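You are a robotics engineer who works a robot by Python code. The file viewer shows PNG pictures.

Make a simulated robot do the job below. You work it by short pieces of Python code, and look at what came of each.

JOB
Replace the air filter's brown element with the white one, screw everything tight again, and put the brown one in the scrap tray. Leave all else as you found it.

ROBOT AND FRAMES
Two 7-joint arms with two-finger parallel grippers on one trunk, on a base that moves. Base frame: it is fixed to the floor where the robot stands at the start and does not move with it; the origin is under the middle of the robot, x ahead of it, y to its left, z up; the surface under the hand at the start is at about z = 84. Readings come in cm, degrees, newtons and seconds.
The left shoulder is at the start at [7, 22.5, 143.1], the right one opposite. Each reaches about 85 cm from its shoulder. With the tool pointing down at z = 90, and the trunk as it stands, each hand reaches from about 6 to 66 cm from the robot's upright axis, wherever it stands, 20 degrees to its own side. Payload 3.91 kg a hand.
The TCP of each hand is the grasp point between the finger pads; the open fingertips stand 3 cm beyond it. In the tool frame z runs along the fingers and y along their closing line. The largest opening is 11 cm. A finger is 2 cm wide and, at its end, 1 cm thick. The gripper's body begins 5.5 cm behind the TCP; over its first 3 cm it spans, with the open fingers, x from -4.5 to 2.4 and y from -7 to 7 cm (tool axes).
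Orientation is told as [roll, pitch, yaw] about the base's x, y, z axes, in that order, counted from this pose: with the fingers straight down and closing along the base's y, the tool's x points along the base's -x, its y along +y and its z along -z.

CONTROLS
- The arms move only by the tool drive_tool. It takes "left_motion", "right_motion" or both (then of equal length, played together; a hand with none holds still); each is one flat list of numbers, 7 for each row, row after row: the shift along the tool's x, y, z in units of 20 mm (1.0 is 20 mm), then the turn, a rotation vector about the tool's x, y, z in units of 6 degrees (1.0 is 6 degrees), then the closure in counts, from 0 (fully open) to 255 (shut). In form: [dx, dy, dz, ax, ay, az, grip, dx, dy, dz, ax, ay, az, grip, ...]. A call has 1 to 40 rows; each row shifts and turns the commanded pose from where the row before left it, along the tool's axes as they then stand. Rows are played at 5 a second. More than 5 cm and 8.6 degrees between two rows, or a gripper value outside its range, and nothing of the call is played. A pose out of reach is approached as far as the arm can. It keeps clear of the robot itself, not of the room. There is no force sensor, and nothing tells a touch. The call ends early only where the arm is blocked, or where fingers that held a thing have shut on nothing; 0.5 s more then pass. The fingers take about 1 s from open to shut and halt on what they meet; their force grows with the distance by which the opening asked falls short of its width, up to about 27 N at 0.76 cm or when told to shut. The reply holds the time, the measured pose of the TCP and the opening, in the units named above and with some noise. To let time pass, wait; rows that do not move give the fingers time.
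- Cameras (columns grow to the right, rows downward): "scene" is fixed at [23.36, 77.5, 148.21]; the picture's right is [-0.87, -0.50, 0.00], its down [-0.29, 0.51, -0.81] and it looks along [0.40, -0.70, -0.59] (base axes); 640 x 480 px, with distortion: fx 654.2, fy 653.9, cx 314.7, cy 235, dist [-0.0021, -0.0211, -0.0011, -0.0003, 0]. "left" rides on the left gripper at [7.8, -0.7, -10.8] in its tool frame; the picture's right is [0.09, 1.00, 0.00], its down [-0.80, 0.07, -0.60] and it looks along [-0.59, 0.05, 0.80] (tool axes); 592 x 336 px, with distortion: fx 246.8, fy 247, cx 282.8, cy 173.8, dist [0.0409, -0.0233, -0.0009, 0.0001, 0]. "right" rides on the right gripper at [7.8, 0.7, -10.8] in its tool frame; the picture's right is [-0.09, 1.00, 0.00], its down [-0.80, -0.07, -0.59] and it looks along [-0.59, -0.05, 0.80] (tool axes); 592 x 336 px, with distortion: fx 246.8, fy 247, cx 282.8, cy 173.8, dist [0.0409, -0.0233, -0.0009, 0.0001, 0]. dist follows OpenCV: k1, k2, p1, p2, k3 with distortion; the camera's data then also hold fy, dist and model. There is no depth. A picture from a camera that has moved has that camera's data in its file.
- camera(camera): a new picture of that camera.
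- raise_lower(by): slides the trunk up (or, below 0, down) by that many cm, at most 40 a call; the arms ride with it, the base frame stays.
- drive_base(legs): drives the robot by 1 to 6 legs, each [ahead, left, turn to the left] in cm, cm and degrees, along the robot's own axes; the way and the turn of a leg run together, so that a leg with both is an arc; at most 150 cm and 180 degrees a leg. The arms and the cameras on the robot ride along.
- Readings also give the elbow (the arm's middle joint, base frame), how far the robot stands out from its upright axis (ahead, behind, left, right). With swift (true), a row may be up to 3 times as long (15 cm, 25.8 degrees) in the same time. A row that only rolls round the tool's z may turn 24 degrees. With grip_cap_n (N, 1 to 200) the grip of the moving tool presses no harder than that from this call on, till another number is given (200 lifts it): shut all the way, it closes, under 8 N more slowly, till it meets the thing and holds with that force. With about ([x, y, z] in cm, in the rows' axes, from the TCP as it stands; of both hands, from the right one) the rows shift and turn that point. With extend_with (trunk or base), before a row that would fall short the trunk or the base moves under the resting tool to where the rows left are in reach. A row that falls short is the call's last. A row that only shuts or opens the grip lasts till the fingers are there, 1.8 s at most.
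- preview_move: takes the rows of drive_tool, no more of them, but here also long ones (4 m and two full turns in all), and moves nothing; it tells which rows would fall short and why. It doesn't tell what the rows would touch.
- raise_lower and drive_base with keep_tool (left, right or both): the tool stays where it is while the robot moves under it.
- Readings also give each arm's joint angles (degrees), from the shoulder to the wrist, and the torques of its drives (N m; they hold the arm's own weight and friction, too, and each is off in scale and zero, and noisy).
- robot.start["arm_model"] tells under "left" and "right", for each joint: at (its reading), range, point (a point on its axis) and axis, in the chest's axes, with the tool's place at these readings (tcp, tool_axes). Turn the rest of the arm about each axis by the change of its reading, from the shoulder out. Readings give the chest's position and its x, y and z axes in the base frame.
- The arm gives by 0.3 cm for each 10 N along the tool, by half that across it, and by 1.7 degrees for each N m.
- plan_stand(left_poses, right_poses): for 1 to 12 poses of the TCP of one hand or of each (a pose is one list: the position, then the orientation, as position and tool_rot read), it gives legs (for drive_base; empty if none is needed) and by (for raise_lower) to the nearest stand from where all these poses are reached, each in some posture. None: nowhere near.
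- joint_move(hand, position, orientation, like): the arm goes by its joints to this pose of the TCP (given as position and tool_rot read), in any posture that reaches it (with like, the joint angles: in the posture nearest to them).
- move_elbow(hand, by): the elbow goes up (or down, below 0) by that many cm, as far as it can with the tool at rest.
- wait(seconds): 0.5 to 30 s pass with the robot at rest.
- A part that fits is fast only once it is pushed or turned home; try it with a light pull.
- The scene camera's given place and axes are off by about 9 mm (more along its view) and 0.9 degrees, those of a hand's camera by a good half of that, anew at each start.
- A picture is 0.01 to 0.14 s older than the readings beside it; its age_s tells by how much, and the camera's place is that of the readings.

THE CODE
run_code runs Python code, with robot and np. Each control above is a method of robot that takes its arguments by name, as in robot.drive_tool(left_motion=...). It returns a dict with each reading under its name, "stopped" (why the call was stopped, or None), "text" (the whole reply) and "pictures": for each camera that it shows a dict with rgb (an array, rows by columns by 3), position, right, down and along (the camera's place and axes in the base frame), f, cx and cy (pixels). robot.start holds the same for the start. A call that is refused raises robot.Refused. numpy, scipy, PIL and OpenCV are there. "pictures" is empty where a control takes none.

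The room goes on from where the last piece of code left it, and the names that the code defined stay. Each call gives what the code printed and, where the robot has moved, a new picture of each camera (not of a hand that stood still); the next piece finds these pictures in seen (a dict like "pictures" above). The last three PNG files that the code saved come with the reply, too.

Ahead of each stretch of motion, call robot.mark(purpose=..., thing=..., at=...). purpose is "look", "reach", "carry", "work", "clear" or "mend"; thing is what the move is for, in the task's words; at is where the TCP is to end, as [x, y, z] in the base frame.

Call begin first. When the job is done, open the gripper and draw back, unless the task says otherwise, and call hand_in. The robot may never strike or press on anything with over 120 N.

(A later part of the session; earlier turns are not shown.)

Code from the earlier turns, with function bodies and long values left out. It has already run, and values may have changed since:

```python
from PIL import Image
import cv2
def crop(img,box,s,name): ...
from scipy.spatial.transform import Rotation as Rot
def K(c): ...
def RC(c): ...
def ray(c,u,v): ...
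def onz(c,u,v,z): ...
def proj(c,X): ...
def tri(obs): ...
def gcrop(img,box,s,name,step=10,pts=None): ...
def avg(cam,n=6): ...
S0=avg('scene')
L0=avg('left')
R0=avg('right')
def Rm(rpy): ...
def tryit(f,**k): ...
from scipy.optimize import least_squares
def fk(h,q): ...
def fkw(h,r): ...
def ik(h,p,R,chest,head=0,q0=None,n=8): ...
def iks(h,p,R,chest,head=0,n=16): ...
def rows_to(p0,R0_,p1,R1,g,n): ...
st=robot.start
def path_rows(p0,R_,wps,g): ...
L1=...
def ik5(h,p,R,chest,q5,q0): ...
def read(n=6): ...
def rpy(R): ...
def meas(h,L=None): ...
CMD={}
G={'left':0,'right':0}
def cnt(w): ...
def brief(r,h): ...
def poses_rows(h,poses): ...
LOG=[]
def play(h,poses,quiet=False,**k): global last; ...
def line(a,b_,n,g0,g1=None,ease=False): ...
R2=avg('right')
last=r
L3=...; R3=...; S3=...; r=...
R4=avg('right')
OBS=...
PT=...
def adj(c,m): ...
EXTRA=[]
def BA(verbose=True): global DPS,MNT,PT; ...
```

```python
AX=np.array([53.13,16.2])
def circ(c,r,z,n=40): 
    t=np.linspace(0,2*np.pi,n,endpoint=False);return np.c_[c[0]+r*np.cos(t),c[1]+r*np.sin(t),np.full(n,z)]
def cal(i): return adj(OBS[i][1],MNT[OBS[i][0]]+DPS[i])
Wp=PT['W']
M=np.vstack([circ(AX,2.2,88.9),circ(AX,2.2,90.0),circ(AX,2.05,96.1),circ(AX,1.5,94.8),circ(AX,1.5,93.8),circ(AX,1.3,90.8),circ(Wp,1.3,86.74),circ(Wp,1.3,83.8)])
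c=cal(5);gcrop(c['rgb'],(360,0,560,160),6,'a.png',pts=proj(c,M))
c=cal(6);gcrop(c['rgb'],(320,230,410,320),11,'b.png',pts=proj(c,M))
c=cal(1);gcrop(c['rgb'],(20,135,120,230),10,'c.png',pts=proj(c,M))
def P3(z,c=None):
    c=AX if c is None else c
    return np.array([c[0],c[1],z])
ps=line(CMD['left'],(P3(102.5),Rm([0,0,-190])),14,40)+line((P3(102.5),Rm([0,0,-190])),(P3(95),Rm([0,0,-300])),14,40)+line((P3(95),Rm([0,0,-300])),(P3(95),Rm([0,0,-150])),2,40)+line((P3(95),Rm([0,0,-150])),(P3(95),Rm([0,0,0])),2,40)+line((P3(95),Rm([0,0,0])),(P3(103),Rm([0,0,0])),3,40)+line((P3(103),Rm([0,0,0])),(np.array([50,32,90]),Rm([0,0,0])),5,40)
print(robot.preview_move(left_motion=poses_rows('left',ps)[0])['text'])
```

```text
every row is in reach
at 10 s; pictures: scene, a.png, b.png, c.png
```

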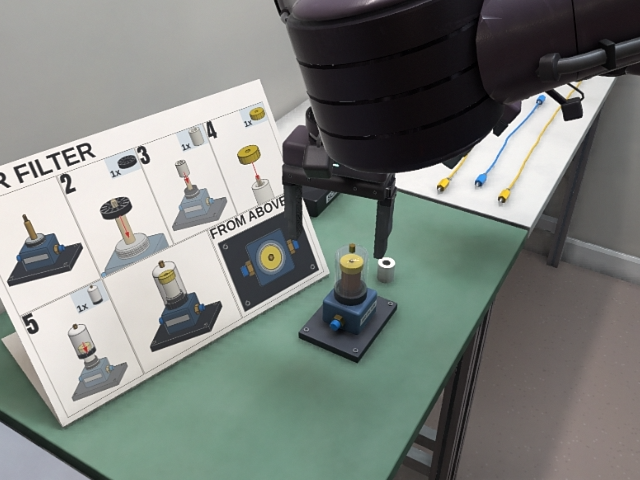

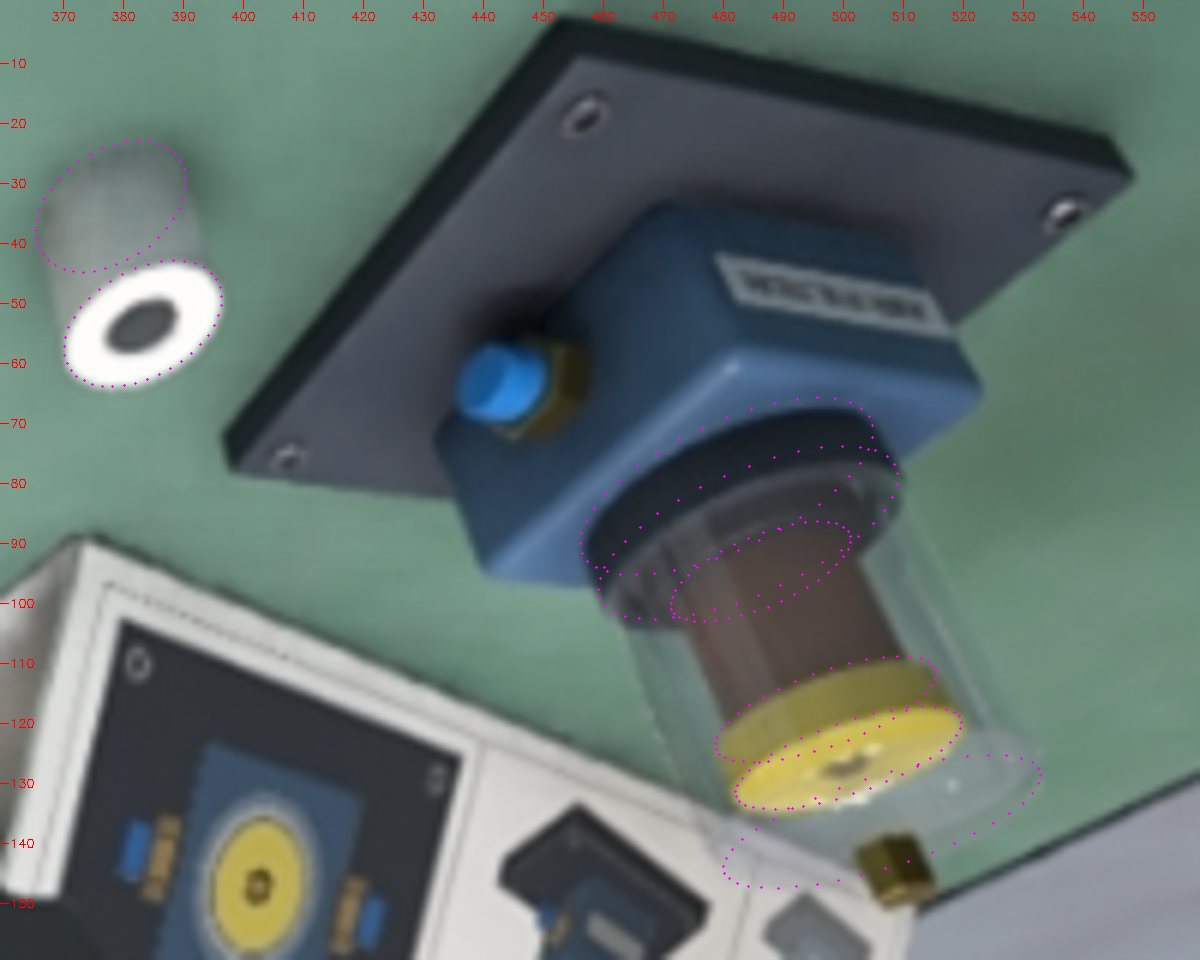

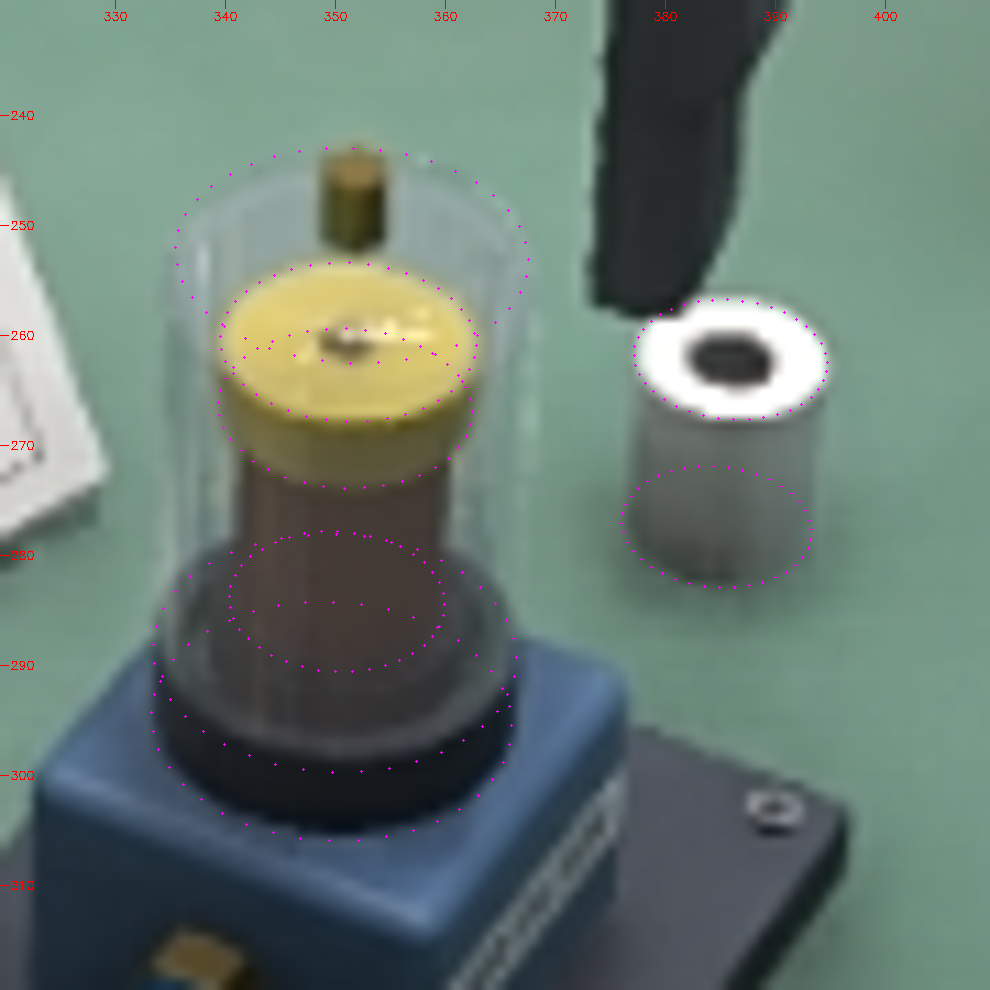

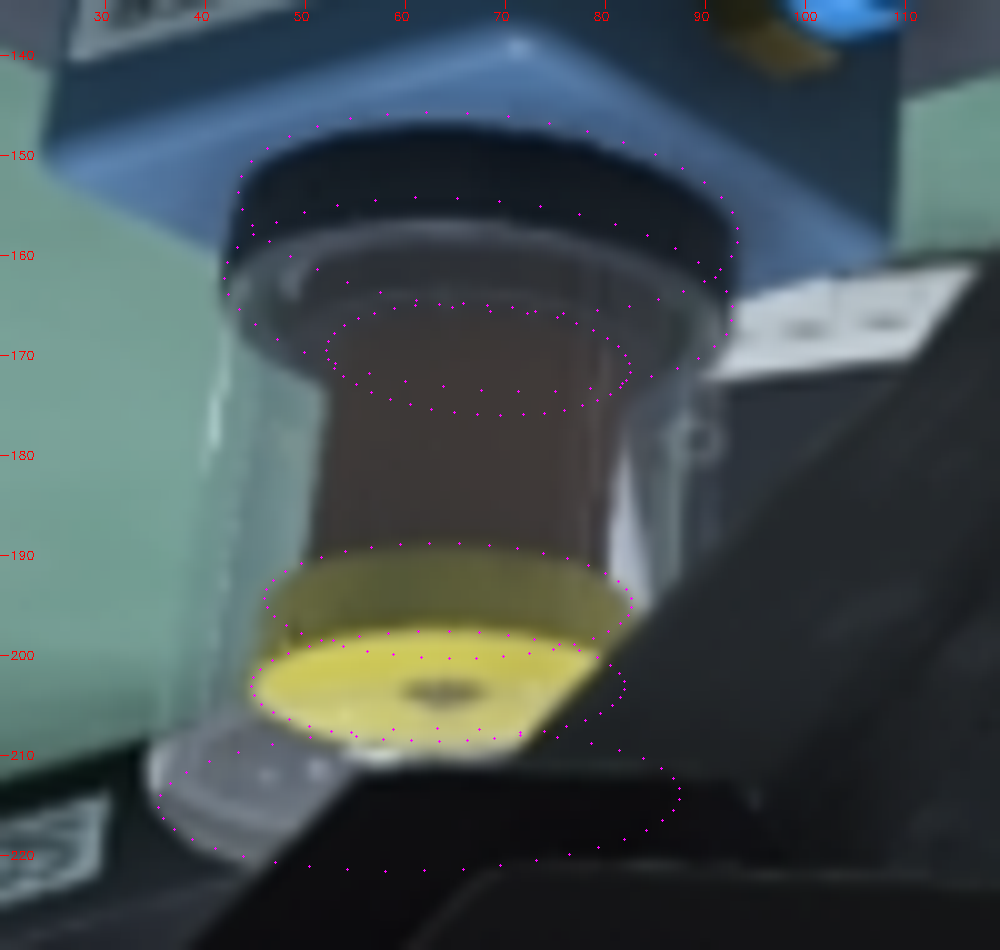

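```python
CMD['left']=(np.array(last['left_position']),CMD['left'][1])
robot.mark(purpose='reach',thing="air filter's bowl",at=P3(94.3).tolist())
r=play('left',line(CMD['left'],(P3(102),Rm([0,0,-215])),17,G['left'],cnt(8)))
L4=avg('left');S4=avg('scene');R5=avg('right')
def predcrop(c,cn,name,keys=None,s=6,mg=15):
    keys=keys or list(PT);uv=proj(adj(c,MNT[cn]),[PT[k] for k in keys]);H,W=c['rgb'].shape[:2]
    ok=(uv[:,0]>0)&(uv[:,0]<W)&(uv[:,1]>0)&(uv[:,1]<(230 if cn!='scene' else H))
    lo=np.maximum(uv[ok].min(0)-mg,0).astype(int);hi=np.minimum(uv[ok].max(0)+mg,[W,H]).astype(int)
    s=min(s,int(1300/max(hi-lo)))
    print(name,'box',lo,'s',s,{k:u.round(1).tolist() for k,u,o in zip(keys,uv,ok) if o})
    gcrop(c['rgb'],(lo[0],lo[1],hi[0],hi[1]),s,name,pts=uv[ok])
predcrop(L4,'left','a.png')
```

```text
left t 14.1 [53.29, 16.1, 102.16] [-0.2, 0.0, 145.0] w 8.01 q [90.5, 22.5, -118.7, 90.2, -61.6, 0.0, -57.3] tq [16.79, 0.03, 7.46, 0.02, -0.02, -0.03, 0.0] elb [41.11, 38.15, 142.25] chz 143.09  
a.png box [200   2] s 6 {'A': [254.7, 132.2], 'B': [215.7, 76.2], 'C': [335.4, 89.0], 'D': [305.1, 17.9], 'N': [274.3, 120.8], 'T': [273.5, 136.2], 'W': [388.1, 22.3]}
at 14 s; pictures: scene, left, a.png
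```

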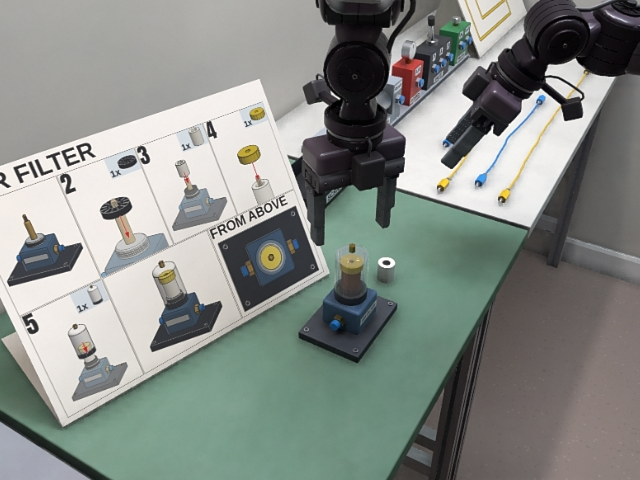

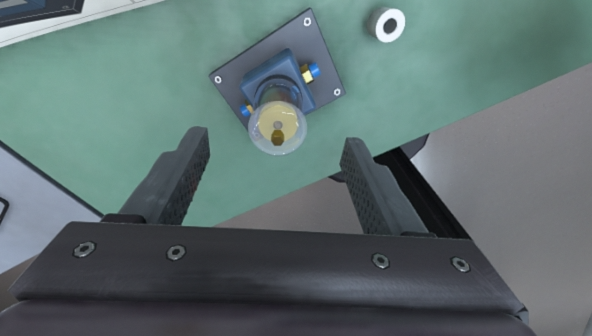

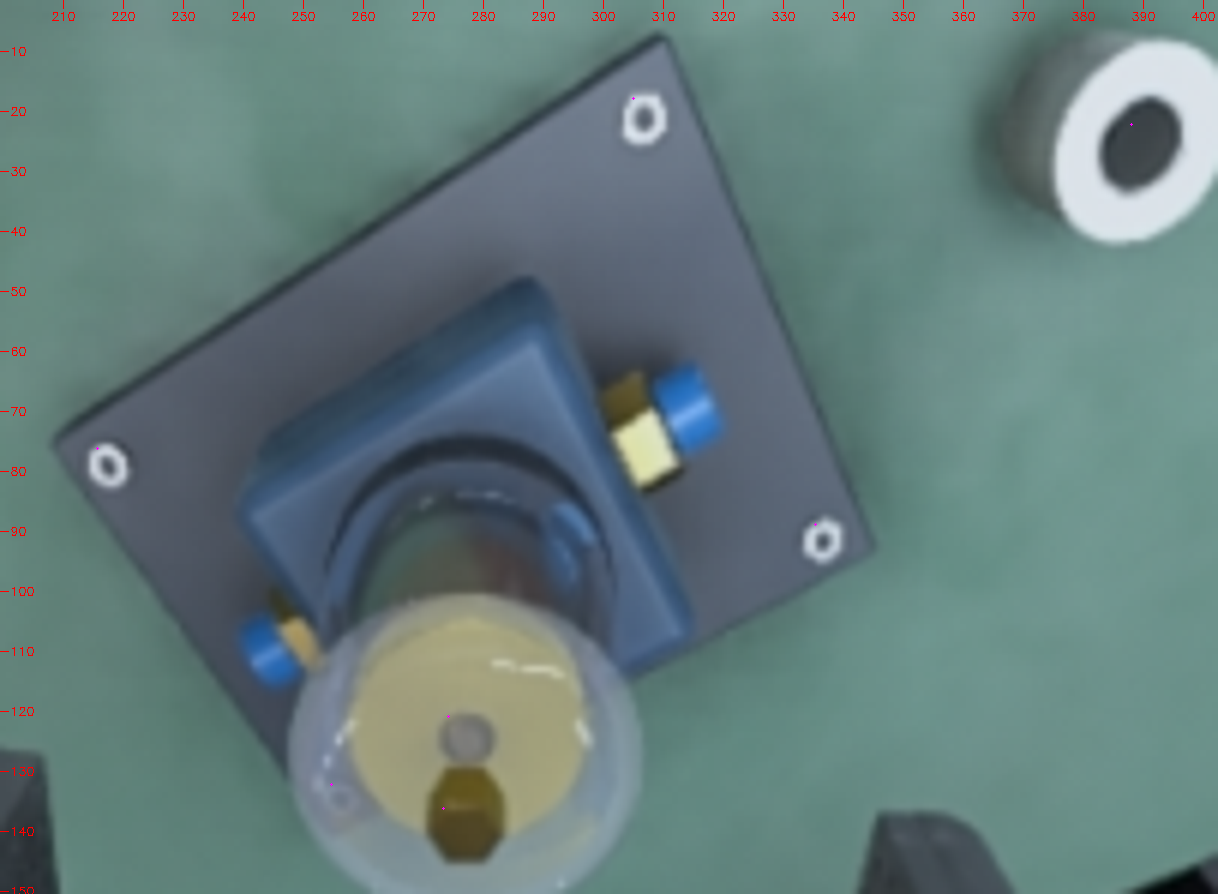

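```python
OBS.append(('left',L4,dict(B=(217.5,79),D=(306.8,21.3),C=(336.7,91.5),A=(256.2,134.8),N=(277.3,124.5),T=(277.2,140.3),W=(389.5,25.7))))
BA()
def intool(c,r,h):
    R=Rm(r[h+'_tool_rot']);d=dict(c);d['position']=R.T@(c['position']-np.array(r[h+'_position']))
    for k in ('right','down','along'): d[k]=R.T@c[k]
    return d
for c,r_,h in ((L0,st,'left'),(L3,LOG[1],'left'),(L4,last,'left'),(R0,st,'right'),(R2,LOG[0],'right'),(R5,last,'right')):
    d=intool(c,r_,h);print(d['position'],d['right'].round(4).tolist(),d['along'].round(4).tolist())
gcrop(L4['rgb'],(170,115,230,175),14,'a.png');gcrop(L4['rgb'],(325,125,385,185),14,'b.png')
```

```text
cost 41.09956062190608 dof 78
left [ 0.3  -0.25  0.62  0.18  0.46  0.51] [0.07 0.11 0.13 0.12 0.13 0.15]
right [-0.24 -0.02  0.17 -0.02  0.24  0.05] [0.18 0.18 0.17 0.17 0.2  0.15]
scene [ 0.45 -0.28  2.22  0.14 -0.22 -0.15] [0.3  0.31 0.42 0.19 0.21 0.19]
A [49.31 21.5  85.25] [0.05 0.05 0.18]
B [56.73 21.41 85.25] [0.06 0.05 0.18]
C [49.19 11.06 85.25] [0.06 0.07 0.18]
D [56.6  10.97 85.25] [0.07 0.08 0.18]
N [52.96 16.24 94.89] [0.05 0.06 0.16]
T [52.96 16.23 97.39] [0.05 0.06 0.15]
W [52.8   4.91 86.85] [0.07 0.1  0.18]
E [62.07 10.65 86.31] [0.09 0.09 0.18]
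left [ 0.03 -0.   -0.01 -0.    0.02  0.01] {'A': [0.2, 0.0], 'B': [0.1, 0.1], 'C': [0.1, -0.3], 'W': [-0.2, 0.1]}
left [-0.01  0.05 -0.01 -0.04 -0.01 -0.05] {'A': [-0.1, -0.1], 'B': [-0.0, 0.1], 'N': [0.1, 0.2]}
left [-0.   -0.01  0.01  0.02  0.01  0.04] {'A': [0.3, 0.0], 'B': [0.0, 0.0], 'C': [0.1, -0.2], 'D': [-0.1, -0.1], 'N': [-0.1, 0.3], 'T': [-0.1, -0.2], 'W': [0.1, 0.1], 'E': [-0.1, 0.0]}
right [-0.03 -0.04  0.02  0.03 -0.06 -0.04] {'A': [-0.3, -0.3], 'W': [0.3, -0.1], 'E': [-0.2, 0.3]}
right [ 0.01  0.02 -0.04  0.    0.04  0.05] {'C': [0.2, 0.1], 'A': [0.3, 0.0], 'D': [-0.3, 0.3], 'N': [-0.1, -0.4], 'W': [-0.1, -0.3], 'E': [-0.0, -0.1], 'T': [-0.0, 0.4]}
right [ 0.01  0.02  0.02 -0.04  0.04 -0.01] {'C': [-0.2, 0.1], 'A': [0.2, 0.0], 'D': [0.1, -0.0], 'N': [-0.0, -0.1], 'T': [0.1, -0.1], 'W': [-0.1, 0.1], 'E': [0.2, 0.0]}
scene [ 0. -0.  0.  0. -0. -0.] {'A': [-0.1, -0.1], 'B': [0.1, 0.0], 'C': [-0.0, -0.1], 'N': [0.1, -0.1], 'T': [0.1, 0.1], 'W': [-0.1, 0.1], 'E': [-0.0, 0.1]}
left [-0.02 -0.05  0.02  0.03  0.01  0.03] {'B': [0.1, 0.0], 'D': [0.1, 0.0], 'C': [0.1, 0.1], 'A': [0.1, -0.3], 'N': [-0.0, -0.0], 'T': [-0.2, -0.1], 'W': [-0.0, 0.1]}
[  7.77  -0.61 -10.87] [0.0861, 0.9963, -0.0007] [-0.5924, 0.0517, 0.804]
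[  7.51  -0.57 -10.95] [0.0882, 0.9961, -0.0] [-0.5929, 0.0526, 0.8036]
[  7.88  -0.65 -10.84] [0.0879, 0.9961, 0.0014] [-0.5926, 0.0512, 0.8038]
[  7.64   0.67 -10.89] [-0.0866, 0.9962, -0.002] [-0.5922, -0.0499, 0.8043]
[  7.6    0.51 -10.74] [-0.0853, 0.9963, -0.0014] [-0.5913, -0.0495, 0.8049]
[  7.86   0.6  -10.81] [-0.0864, 0.9963, 0.0002] [-0.5913, -0.0514, 0.8049]
at 14 s; pictures: a.png, b.png
```

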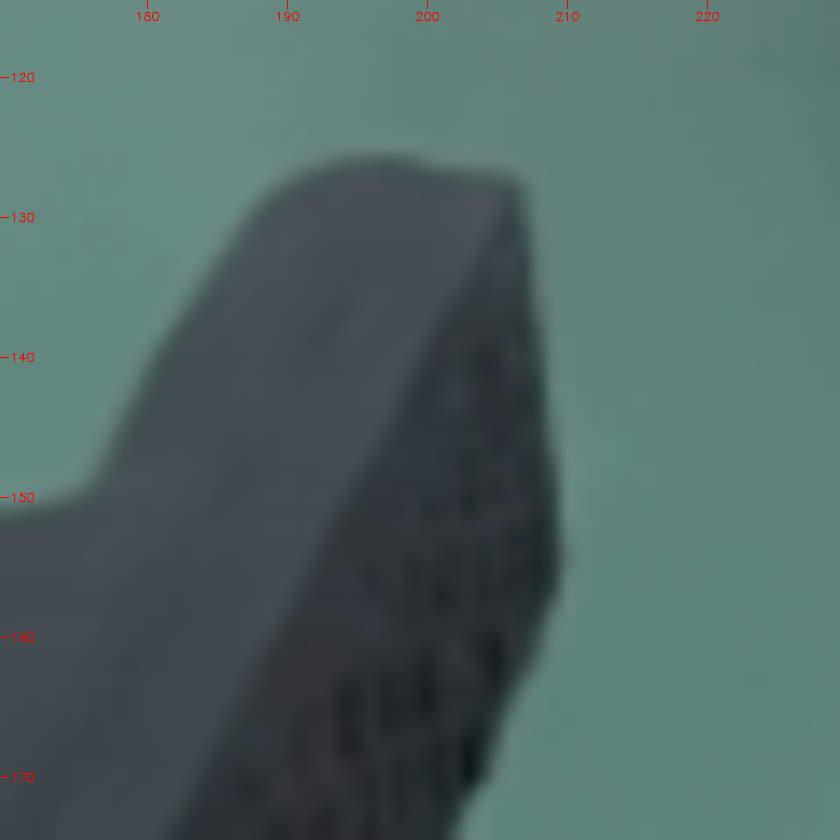

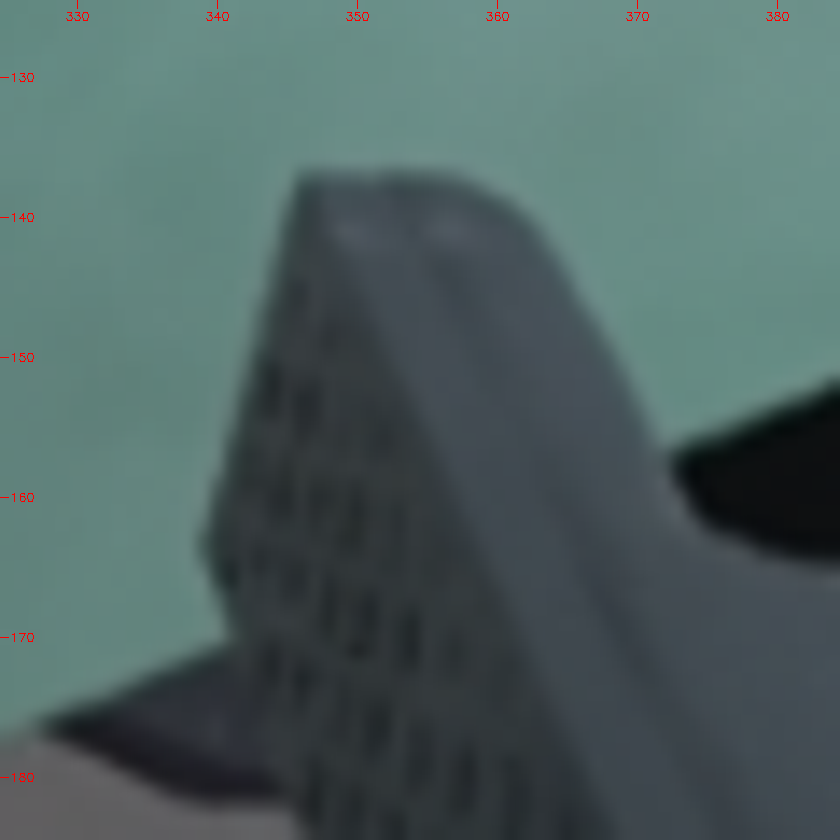

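```python
def mount(h):
    s=-1 if h=='left' else 1;a=np.radians(5)*s;Rz=Rot.from_euler('z',a).as_matrix();al=np.array([-0.594,0,0.8045]);al/=np.linalg.norm(al)
    rt=np.array([0,1.,0]);d=dict(L0 if h=='left' else R0)
    d.update(position=Rz@np.array([7.8,0,-10.8]),right=Rz@rt,along=Rz@al,down=Rz@np.cross(al,rt));return d
def tcpcam(c,h):
    m=mount(h);R=RC(c).T@RC(m);return c['position']-R@m['position'],R
for c,h in ((L0,'left'),(L3,'left'),(L4,'left'),(R3,'right'),(R4,'right'),(R5,'right')):
    p,R=tcpcam(c,h);print(h,p,rpy(R))
print(np.array([53.13-51.59,16.2-22.78,102-105.11]),tcpcam(L4,'left')[0]-tcpcam(L3,'left')[0])
print(proj(adj(mount('left'),MNT['left']),[[1,-4,3],[1,4,3],[-1,-4,3],[-1,4,3]]))
print([[206.8,127],[345.8,136.8],[209.8,155.5],[338.7,163.6]])
```

```text
left [ 38.54  33.55 108.14] [-0.06  0.05  0.04]
left [ 51.75  22.53 105.27] [  0.11   0.01 -80.04]
left [ 53.36  16.02 102.21] [ -0.28  -0.07 145.05]
right [ 48.18  -7.04 103.09] [ -0.09 -30.03  14.97]
right [ 47.9   -7.36 102.99] [ -0.05 -30.14  14.96]
right [ 47.89  -7.38 103.01] [ -0.03 -30.16  14.95]
[ 1.54 -6.58 -3.11] [ 1.61 -6.51 -3.06]
[[207.56 127.47]
 [343.74 137.28]
 [210.68 156.83]
 [336.53 164.99]]
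[[206.8, 127], [345.8, 136.8], [209.8, 155.5], [338.7, 163.6]]
at 14 s; pictures: none, as the robot has not moved
```

```python
AX=np.array([52.96,16.24])
CMD['left']=(CMD['left'][0]+np.array([.21,-.19,.2]),CMD['left'][1])
robot.mark(purpose='reach',thing="air filter's bowl",at=P3(94.4).tolist())
a=line(CMD['left'],(P3(100),Rm([0,0,-255])),5,G['left'],cnt(7.2))
a+=line(a[-1][:2],(P3(94.4),Rm([0,0,-315])),8,cnt(7.2),cnt(5.6))
r=play('left',a)
def look(h,n=4):
    c=avg(h,n);p,R=tcpcam(c,h);print(h,'tcp(cam)',p,rpy(R),'minus cmd',p-CMD[h][0]);return c
L5=look('left');R6=avg('right');S5=avg('scene')
predcrop(L5,'left','a.png',mg=60)
gcrop(R6['rgb'],(420,40,592,200),6,'b.png')
```

```text
left t 17.5 [52.99, 16.43, 94.32] [0.2, 0.0, 44.8] w 5.5 q [87.6, 14.4, -133.1, 82.2, -46.5, 3.0, -155.3] tq [17.74, 0.04, 6.34, -0.56, -0.09, 0.02, 0.01] elb [42.46, 34.52, 140.63] chz 143.12  
left tcp(cam) [53.06 16.39 94.41] [ 0.21 -0.1  44.82] minus cmd [0.1  0.15 0.01]
a.png box [83  0] s 3 {'A': [349.1, 124.9], 'B': [281.9, 170.9], 'C': [266.8, 10.2], 'D': [193.9, 85.5], 'N': [274.3, 179.8], 'T': [273.3, 216.8], 'E': [143.9, 131.5]}
at 18 s; pictures: scene, left, a.png, b.png
```

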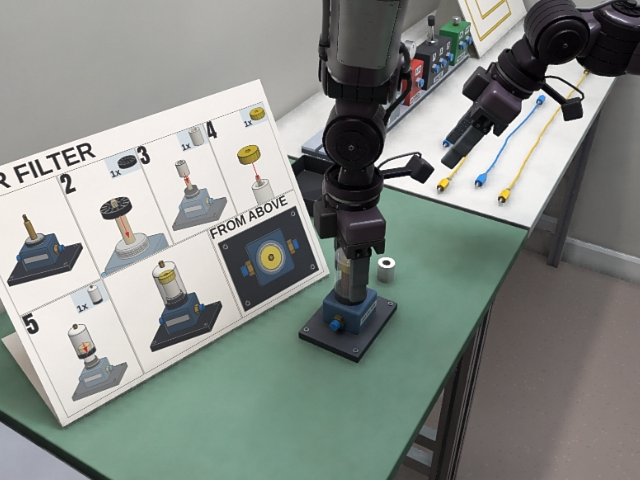

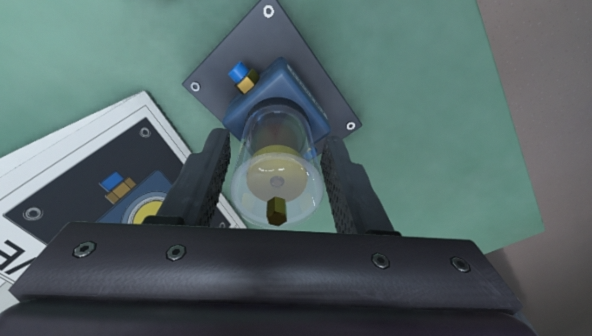

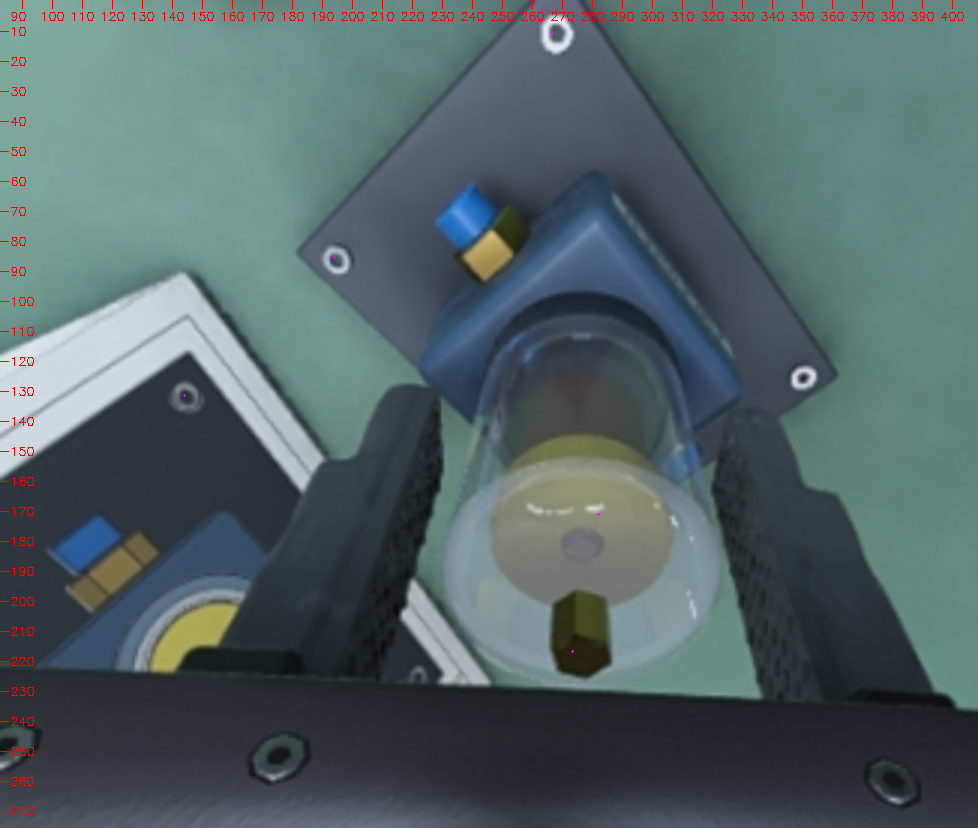

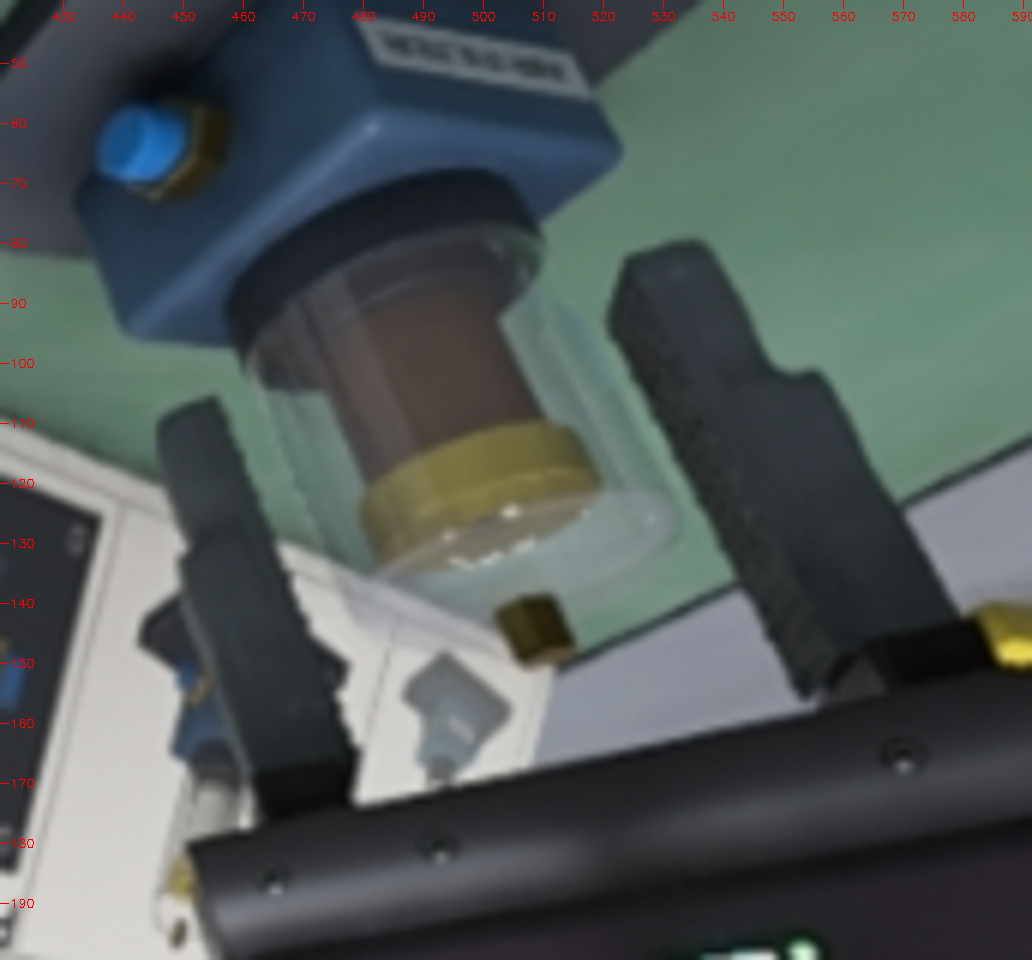

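```python
OBS.append(('left',L5,dict(C=(268.2,10.8),D=(194.5,85.8),A=(350.2,125.2),N=(276.5,180.8),T=(276.2,218.5),E=(144.5,131.8))))
BA(False);print(DPS[-2:])
m=adj(mount('left'),MNT['left'])
print(proj(m,[[0,0,94.41-PT['N'][2]],[0,0,94.41-PT['T'][2]]]))
print(onz(m,276.5,180.8,94.41-PT['N'][2]),onz(m,276.2,218.5,94.41-PT['T'][2]))
```

```text
cost 45.302539995792515 dof 90
left [ 0.23 -0.24  0.65  0.18  0.55  0.5 ] [0.05 0.1  0.12 0.11 0.11 0.13]
right [-0.14  0.01  0.2  -0.04  0.24  0.02] [0.15 0.18 0.15 0.16 0.19 0.15]
scene [ 0.48 -0.27  2.4   0.15 -0.24 -0.17] [0.3  0.3  0.36 0.19 0.2  0.19]
A [49.31 21.52 85.32] [0.04 0.04 0.16]
B [56.7  21.43 85.32] [0.05 0.04 0.16]
C [49.19 11.11 85.32] [0.05 0.06 0.16]
D [56.59 11.03 85.32] [0.05 0.06 0.16]
N [52.95 16.28 94.93] [0.04 0.04 0.15]
T [52.95 16.27 97.43] [0.04 0.04 0.14]
W [52.8   4.97 86.9 ] [0.06 0.07 0.16]
E [62.04 10.7  86.37] [0.07 0.07 0.16]
[[-0.01 -0.02  0.02  0.03  0.01  0.03]
 [-0.02 -0.02  0.01 -0.01  0.02  0.01]]
[[275.88 182.91]
 [275.28 220.45]]
[ 0.13  0.02 -0.52] [ 0.12  0.03 -3.02]
at 18 s; pictures: none, as the robot has not moved
```

```python
AX=np.array([52.95,16.28])
CMD['left']=(np.array([53.05,16.37,94.4]),CMD['left'][1])
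YAW=-315.
def turn(to,z=None,step=8.4,g=None,**k):
    global YAW
    n=int(np.ceil(abs(to-YAW)/step));p=CMD['left'][0];z=p[2] if z is None else z;g=G['left'] if g is None else g
    ps=[(np.array([p[0],p[1],p[2]+(z-p[2])*i/n]),Rm([0,0,YAW+(to-YAW)*i/n]),g) for i in range(1,n+1)]
    r=play('left',ps,**k)
    if r['stopped'] or 'short' in r['text']: print('YAW unsure')
    YAW=to;return r
robot.mark(purpose='work',thing="air filter's bowl (unscrew)",at=P3(94.6).tolist())
r=play('left',[(P3(94.4),Rm([0,0,YAW]),255),(P3(94.4),Rm([0,0,YAW]),255)])
L6=look('left')
r=turn(-273,94.42)
L7=look('left');R7=avg('right');S7=avg('scene')
def side(cs,box,s,name):
    Image.fromarray(np.hstack([np.array(Image.fromarray(c['rgb']).crop(box).resize((int((box[2]-box[0])*s),int((box[3]-box[1])*s)),Image.BICUBIC)) for c in cs])).save(name)
side([L6,L7],(215,85,340,235),5,'a.png');side([R6,R7],(430,40,560,170),5,'b.png')
```

```text
left t 18.5 [52.99, 16.45, 94.3] [0.3, -0.1, 44.8] w 4.23 q [87.6, 14.4, -133.1, 82.1, -46.6, 3.0, -155.2] tq [16.07, -2.24, 6.27, 0.46, 0.32, 0.42, 0.01] elb [42.33, 34.58, 140.56] chz 143.12  
left tcp(cam) [53.05 16.42 94.39] [ 0.26 -0.13 44.89] minus cmd [ 0.1   0.14 -0.01]
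left t 19.9 [52.89, 16.38, 94.44] [0.1, -0.1, 86.8] w 4.23 q [80.1, 19.8, -120.0, 80.6, -55.8, -4.2, -121.1] tq [15.82, -1.66, 7.75, 1.5, 0.45, 0.57, -0.09] elb [41.46, 36.81, 137.1] chz 143.09  
left tcp(cam) [52.82 16.38 94.46] [ 0.19 -0.13 86.92] minus cmd [-0.13  0.1   0.04]
at 20 s; pictures: scene, left, a.png, b.png
```

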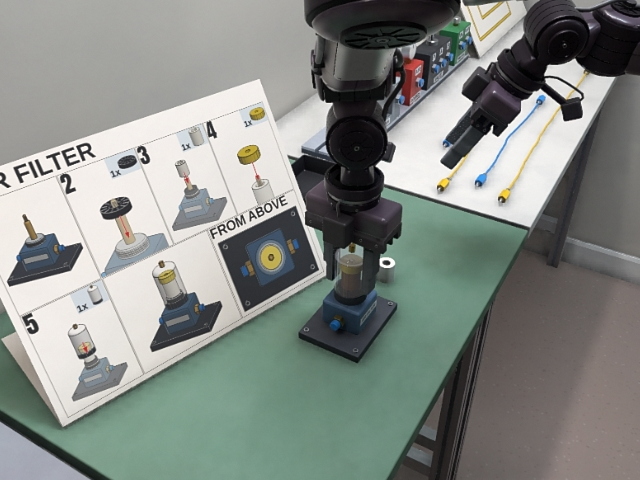

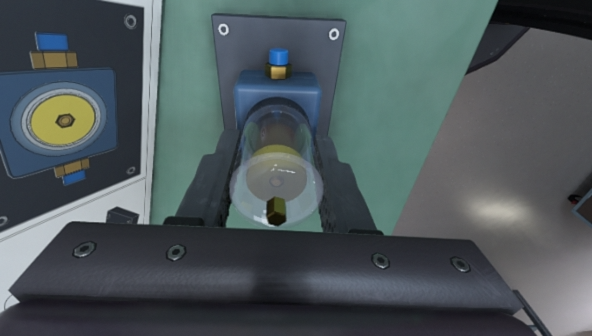

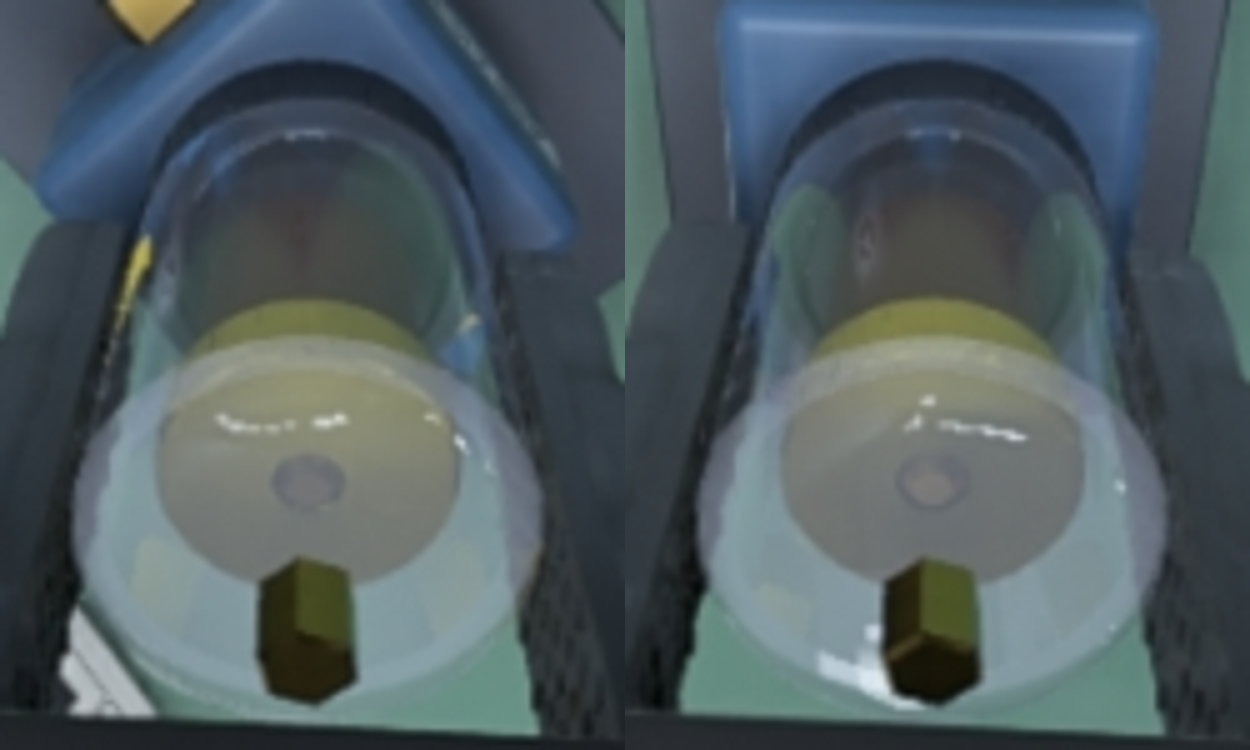

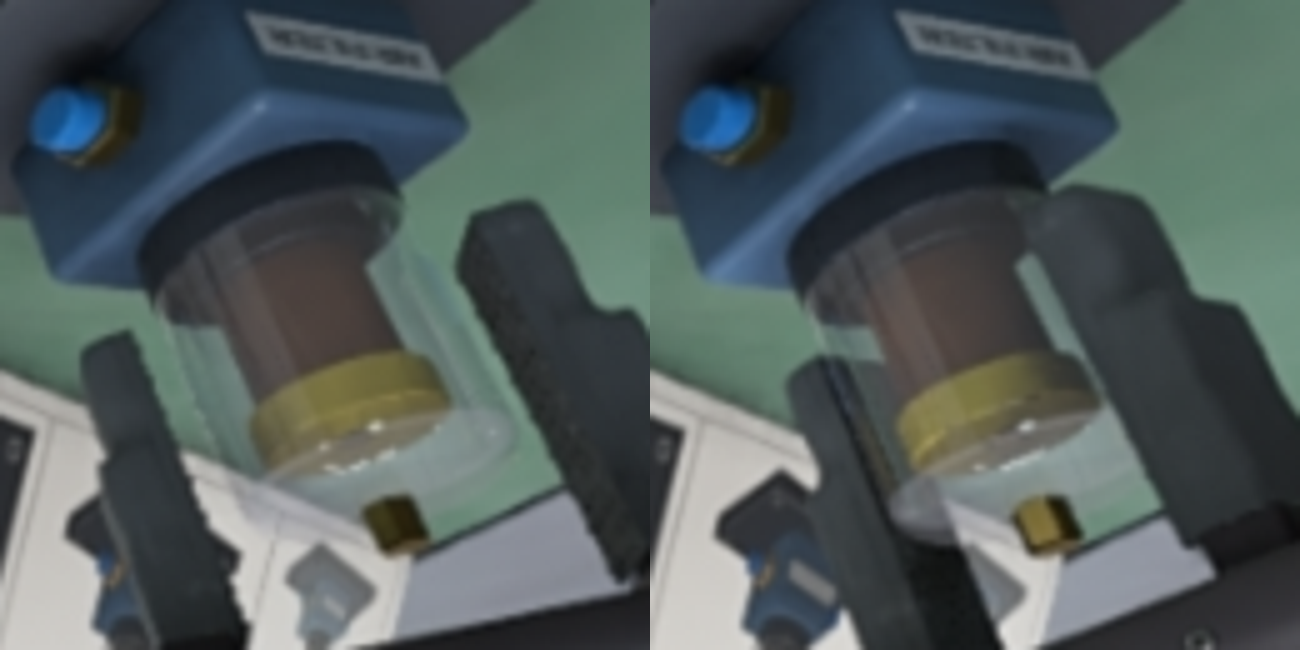

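```python
print([l for l in last['text'].split('\n') if 'allow' in l])
r=turn(0,94.65)
print([l for l in last['text'].split('\n') if 'allow' in l])
L8=look('left');R8=avg('right');S8=avg('scene')
side([L7,L8],(215,85,340,235),5,'a.png');side([R6,R8],(430,40,560,170),5,'b.png');side([S3,S8],(320,230,390,320),9,'c.png')
```

```text
["left joints allow a turn about the tool's z of: [70.0, -320.0]"]
left t 26.8 [53.01, 16.36, 94.46] [0.1, -0.2, 0.3] w 4.23 q [53.3, 24.7, -76.6, 75.4, -76.8, -31.1, 133.4] tq [14.7, -0.52, 6.64, 4.61, -1.32, 0.39, -0.02] elb [35.62, 39.13, 126.69] chz 143.05  
["left joints allow a turn about the tool's z of: [340.0, -40.0]"]
left tcp(cam) [53.04 16.25 94.65] [ 0.24 -0.12  0.44] minus cmd [ 0.09 -0.03 -0.  ]
at 27 s; pictures: scene, left, a.png, b.png, c.png
```

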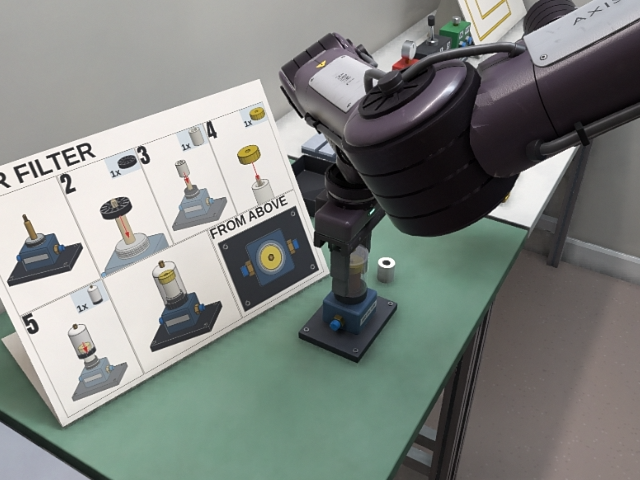

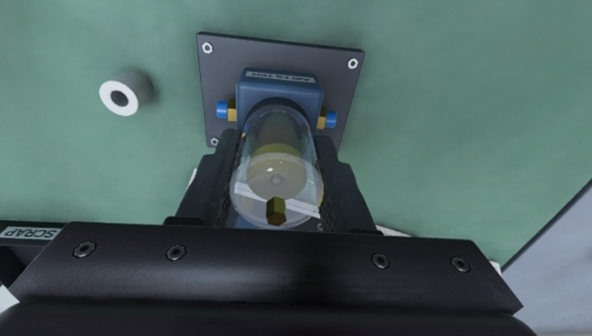

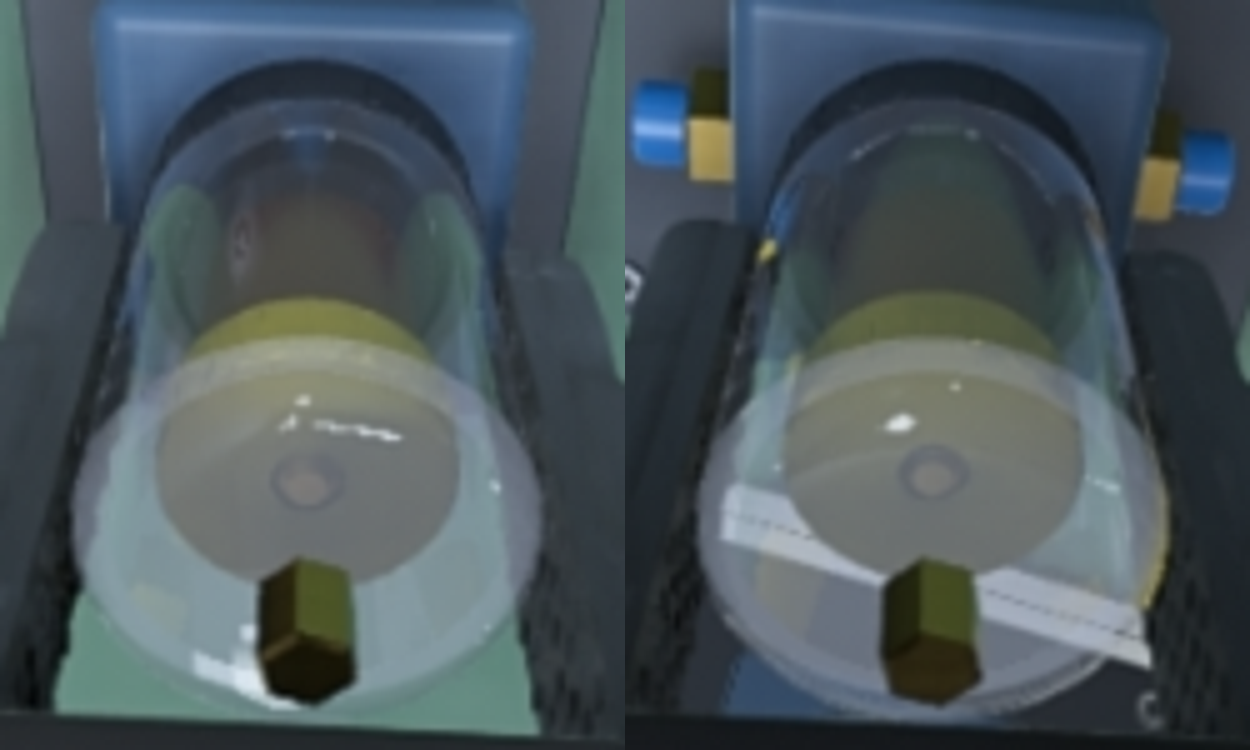

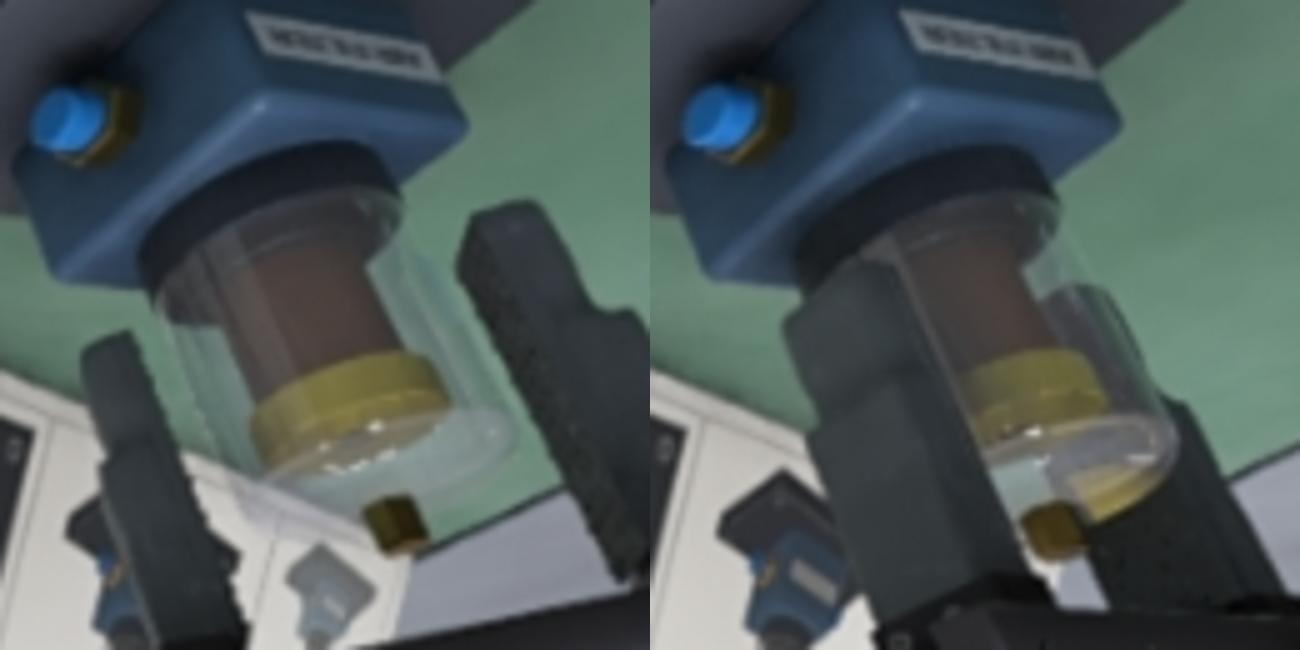

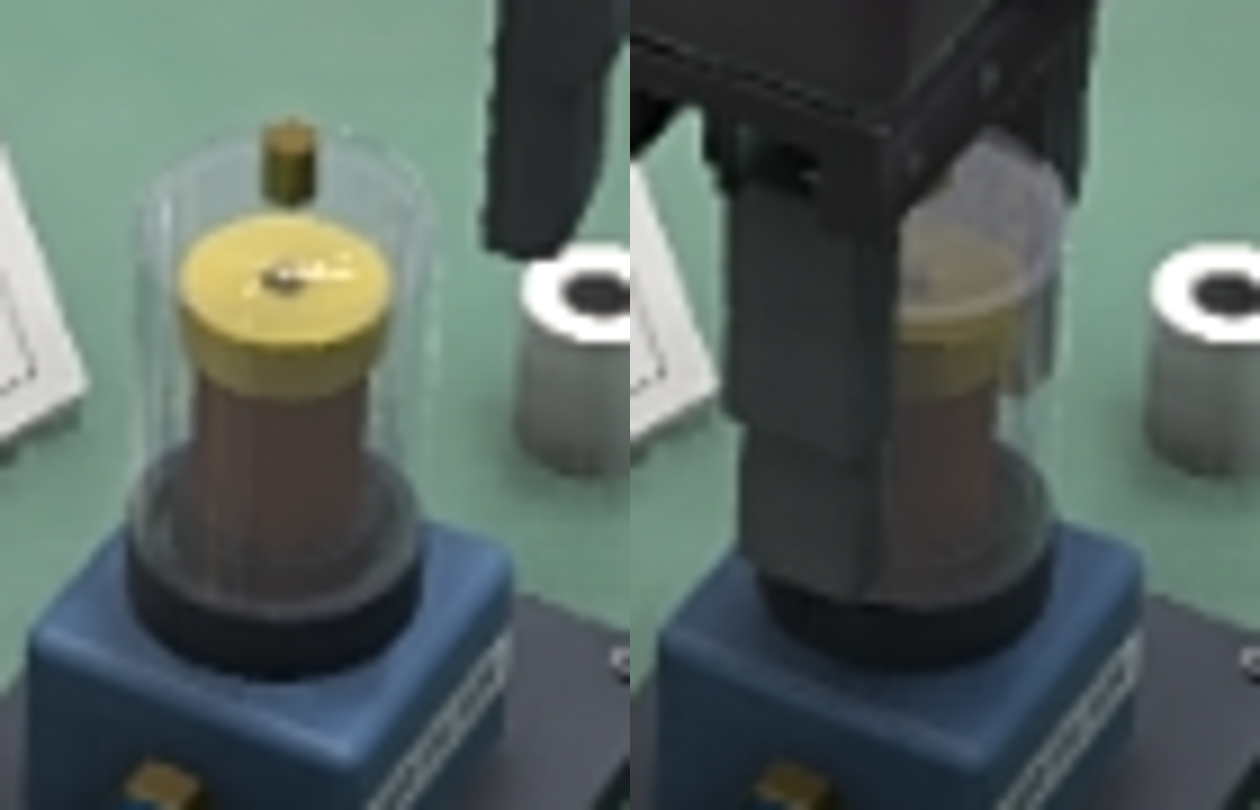

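```python
from scipy import ndimage as ndi
def findscrew(c,X,rad=0.45):
    # rectify the plate's plane round X and match a ring
    g=c['rgb'].astype(float).mean(2);n=61;t=np.linspace(-.9,.9,n);xx,yy=np.meshgrid(t,t)
    uv=proj(c,np.c_[X[0]+xx.ravel(),X[1]+yy.ravel(),np.full(n*n,X[2])])
    if uv[:,0].min()<0 or uv[:,1].min()<-6 or uv[:,0].max()>g.shape[1] or uv[:,1].max()>(228 if g.shape[0]<400 else 480): return None
    a=ndi.map_coordinates(g,[uv[:,1],uv[:,0]],order=3,mode='nearest').reshape(n,n).astype(np.float32)
    k=31;tt=(np.arange(k)-15)*.03;rr=np.hypot(*np.meshgrid(tt,tt));T=np.exp(-((rr-.27)/.09)**2).astype(np.float32)
    m=cv2.matchTemplate(a,T,cv2.TM_CCOEFF_NORMED);i,j=np.unravel_index(m.argmax(),m.shape)
    if m.max()<.55 or min(i,j)==0 or max(i,j)==m.shape[0]-1: return None
    di=.5*(m[i-1,j]-m[i+1,j])/(m[i-1,j]-2*m[i,j]+m[i+1,j]);dj=.5*(m[i,j-1]-m[i,j+1])/(m[i,j-1]-2*m[i,j]+m[i,j+1])
    return tuple(proj(c,X+np.array([(j+dj-15)*.03,(i+di-15)*.03,0]))[0]),m.max()
def screws(c,h):
    cc=adj(c,MNT[h]);o={}
    for k in 'ABCD':
        f=findscrew(cc,PT[k])
        if f and f[1]>.7: o[k]=f[0]
    return o
def pnp(c,h,o=None,pr=True):
    o=o or screws(c,h);ks=list(o);p,R=tcpcam(c,h);cc=adj(c,MNT[h])
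    def mk(x):
        Q=Rot.from_rotvec(np.radians(x[3:])).as_matrix();d=dict(cc);d['position']=p+x[:3]+Q@(cc['position']-p)
        for k in ('right','down','along'): d[k]=Q@cc[k]
        return d
    s=least_squares(lambda x:np.r_[((proj(mk(x),[PT[k] for k in ks])-np.array([o[k] for k in ks]))/.15).ravel(),x[:3]/.3,x[3:]/.12],np.zeros(6))
    if pr: print('pnp',ks,'tcp',p+s.x[:3],'d',s.x,'cost',round(2*s.cost,1))
    d=mk(s.x);d['tcp']=p+s.x[:3];return d
for c in (L3,L4,L5,L6,L7,L8): pnp(c,'left')
print(screws(L5,'left'))
```

```text
pnp ['A', 'B', 'C'] tcp [ 51.79  22.56 105.13] d [ 0.04  0.03 -0.14  0.    0.   -0.1 ] cost 2.2
pnp ['B', 'C', 'D'] tcp [ 53.38  16.02 102.13] d [ 0.02 -0.01 -0.08 -0.02  0.01 -0.06] cost 0.7
pnp ['A', 'D'] tcp [53.06 16.37 94.32] d [ 0.01 -0.02 -0.09  0.03  0.02 -0.09] cost 1.0
pnp ['A', 'D'] tcp [53.05 16.38 94.32] d [ 0.   -0.03 -0.07  0.03  0.02 -0.09] cost 0.9
pnp ['C', 'D'] tcp [52.96 16.44 94.31] d [ 0.13  0.06 -0.15  0.    0.02 -0.16] cost 3.3
pnp ['A', 'C', 'D'] tcp [53.12 16.27 94.48] d [ 0.08  0.01 -0.17  0.02 -0.03 -0.19] cost 4.3
{'A': (np.float64(350.40273018865685), np.float64(125.57294915128321)), 'D': (np.float64(194.56421517058774), np.float64(86.45956395676774))}
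at 27 s; pictures: none, as the robot has not moved
```

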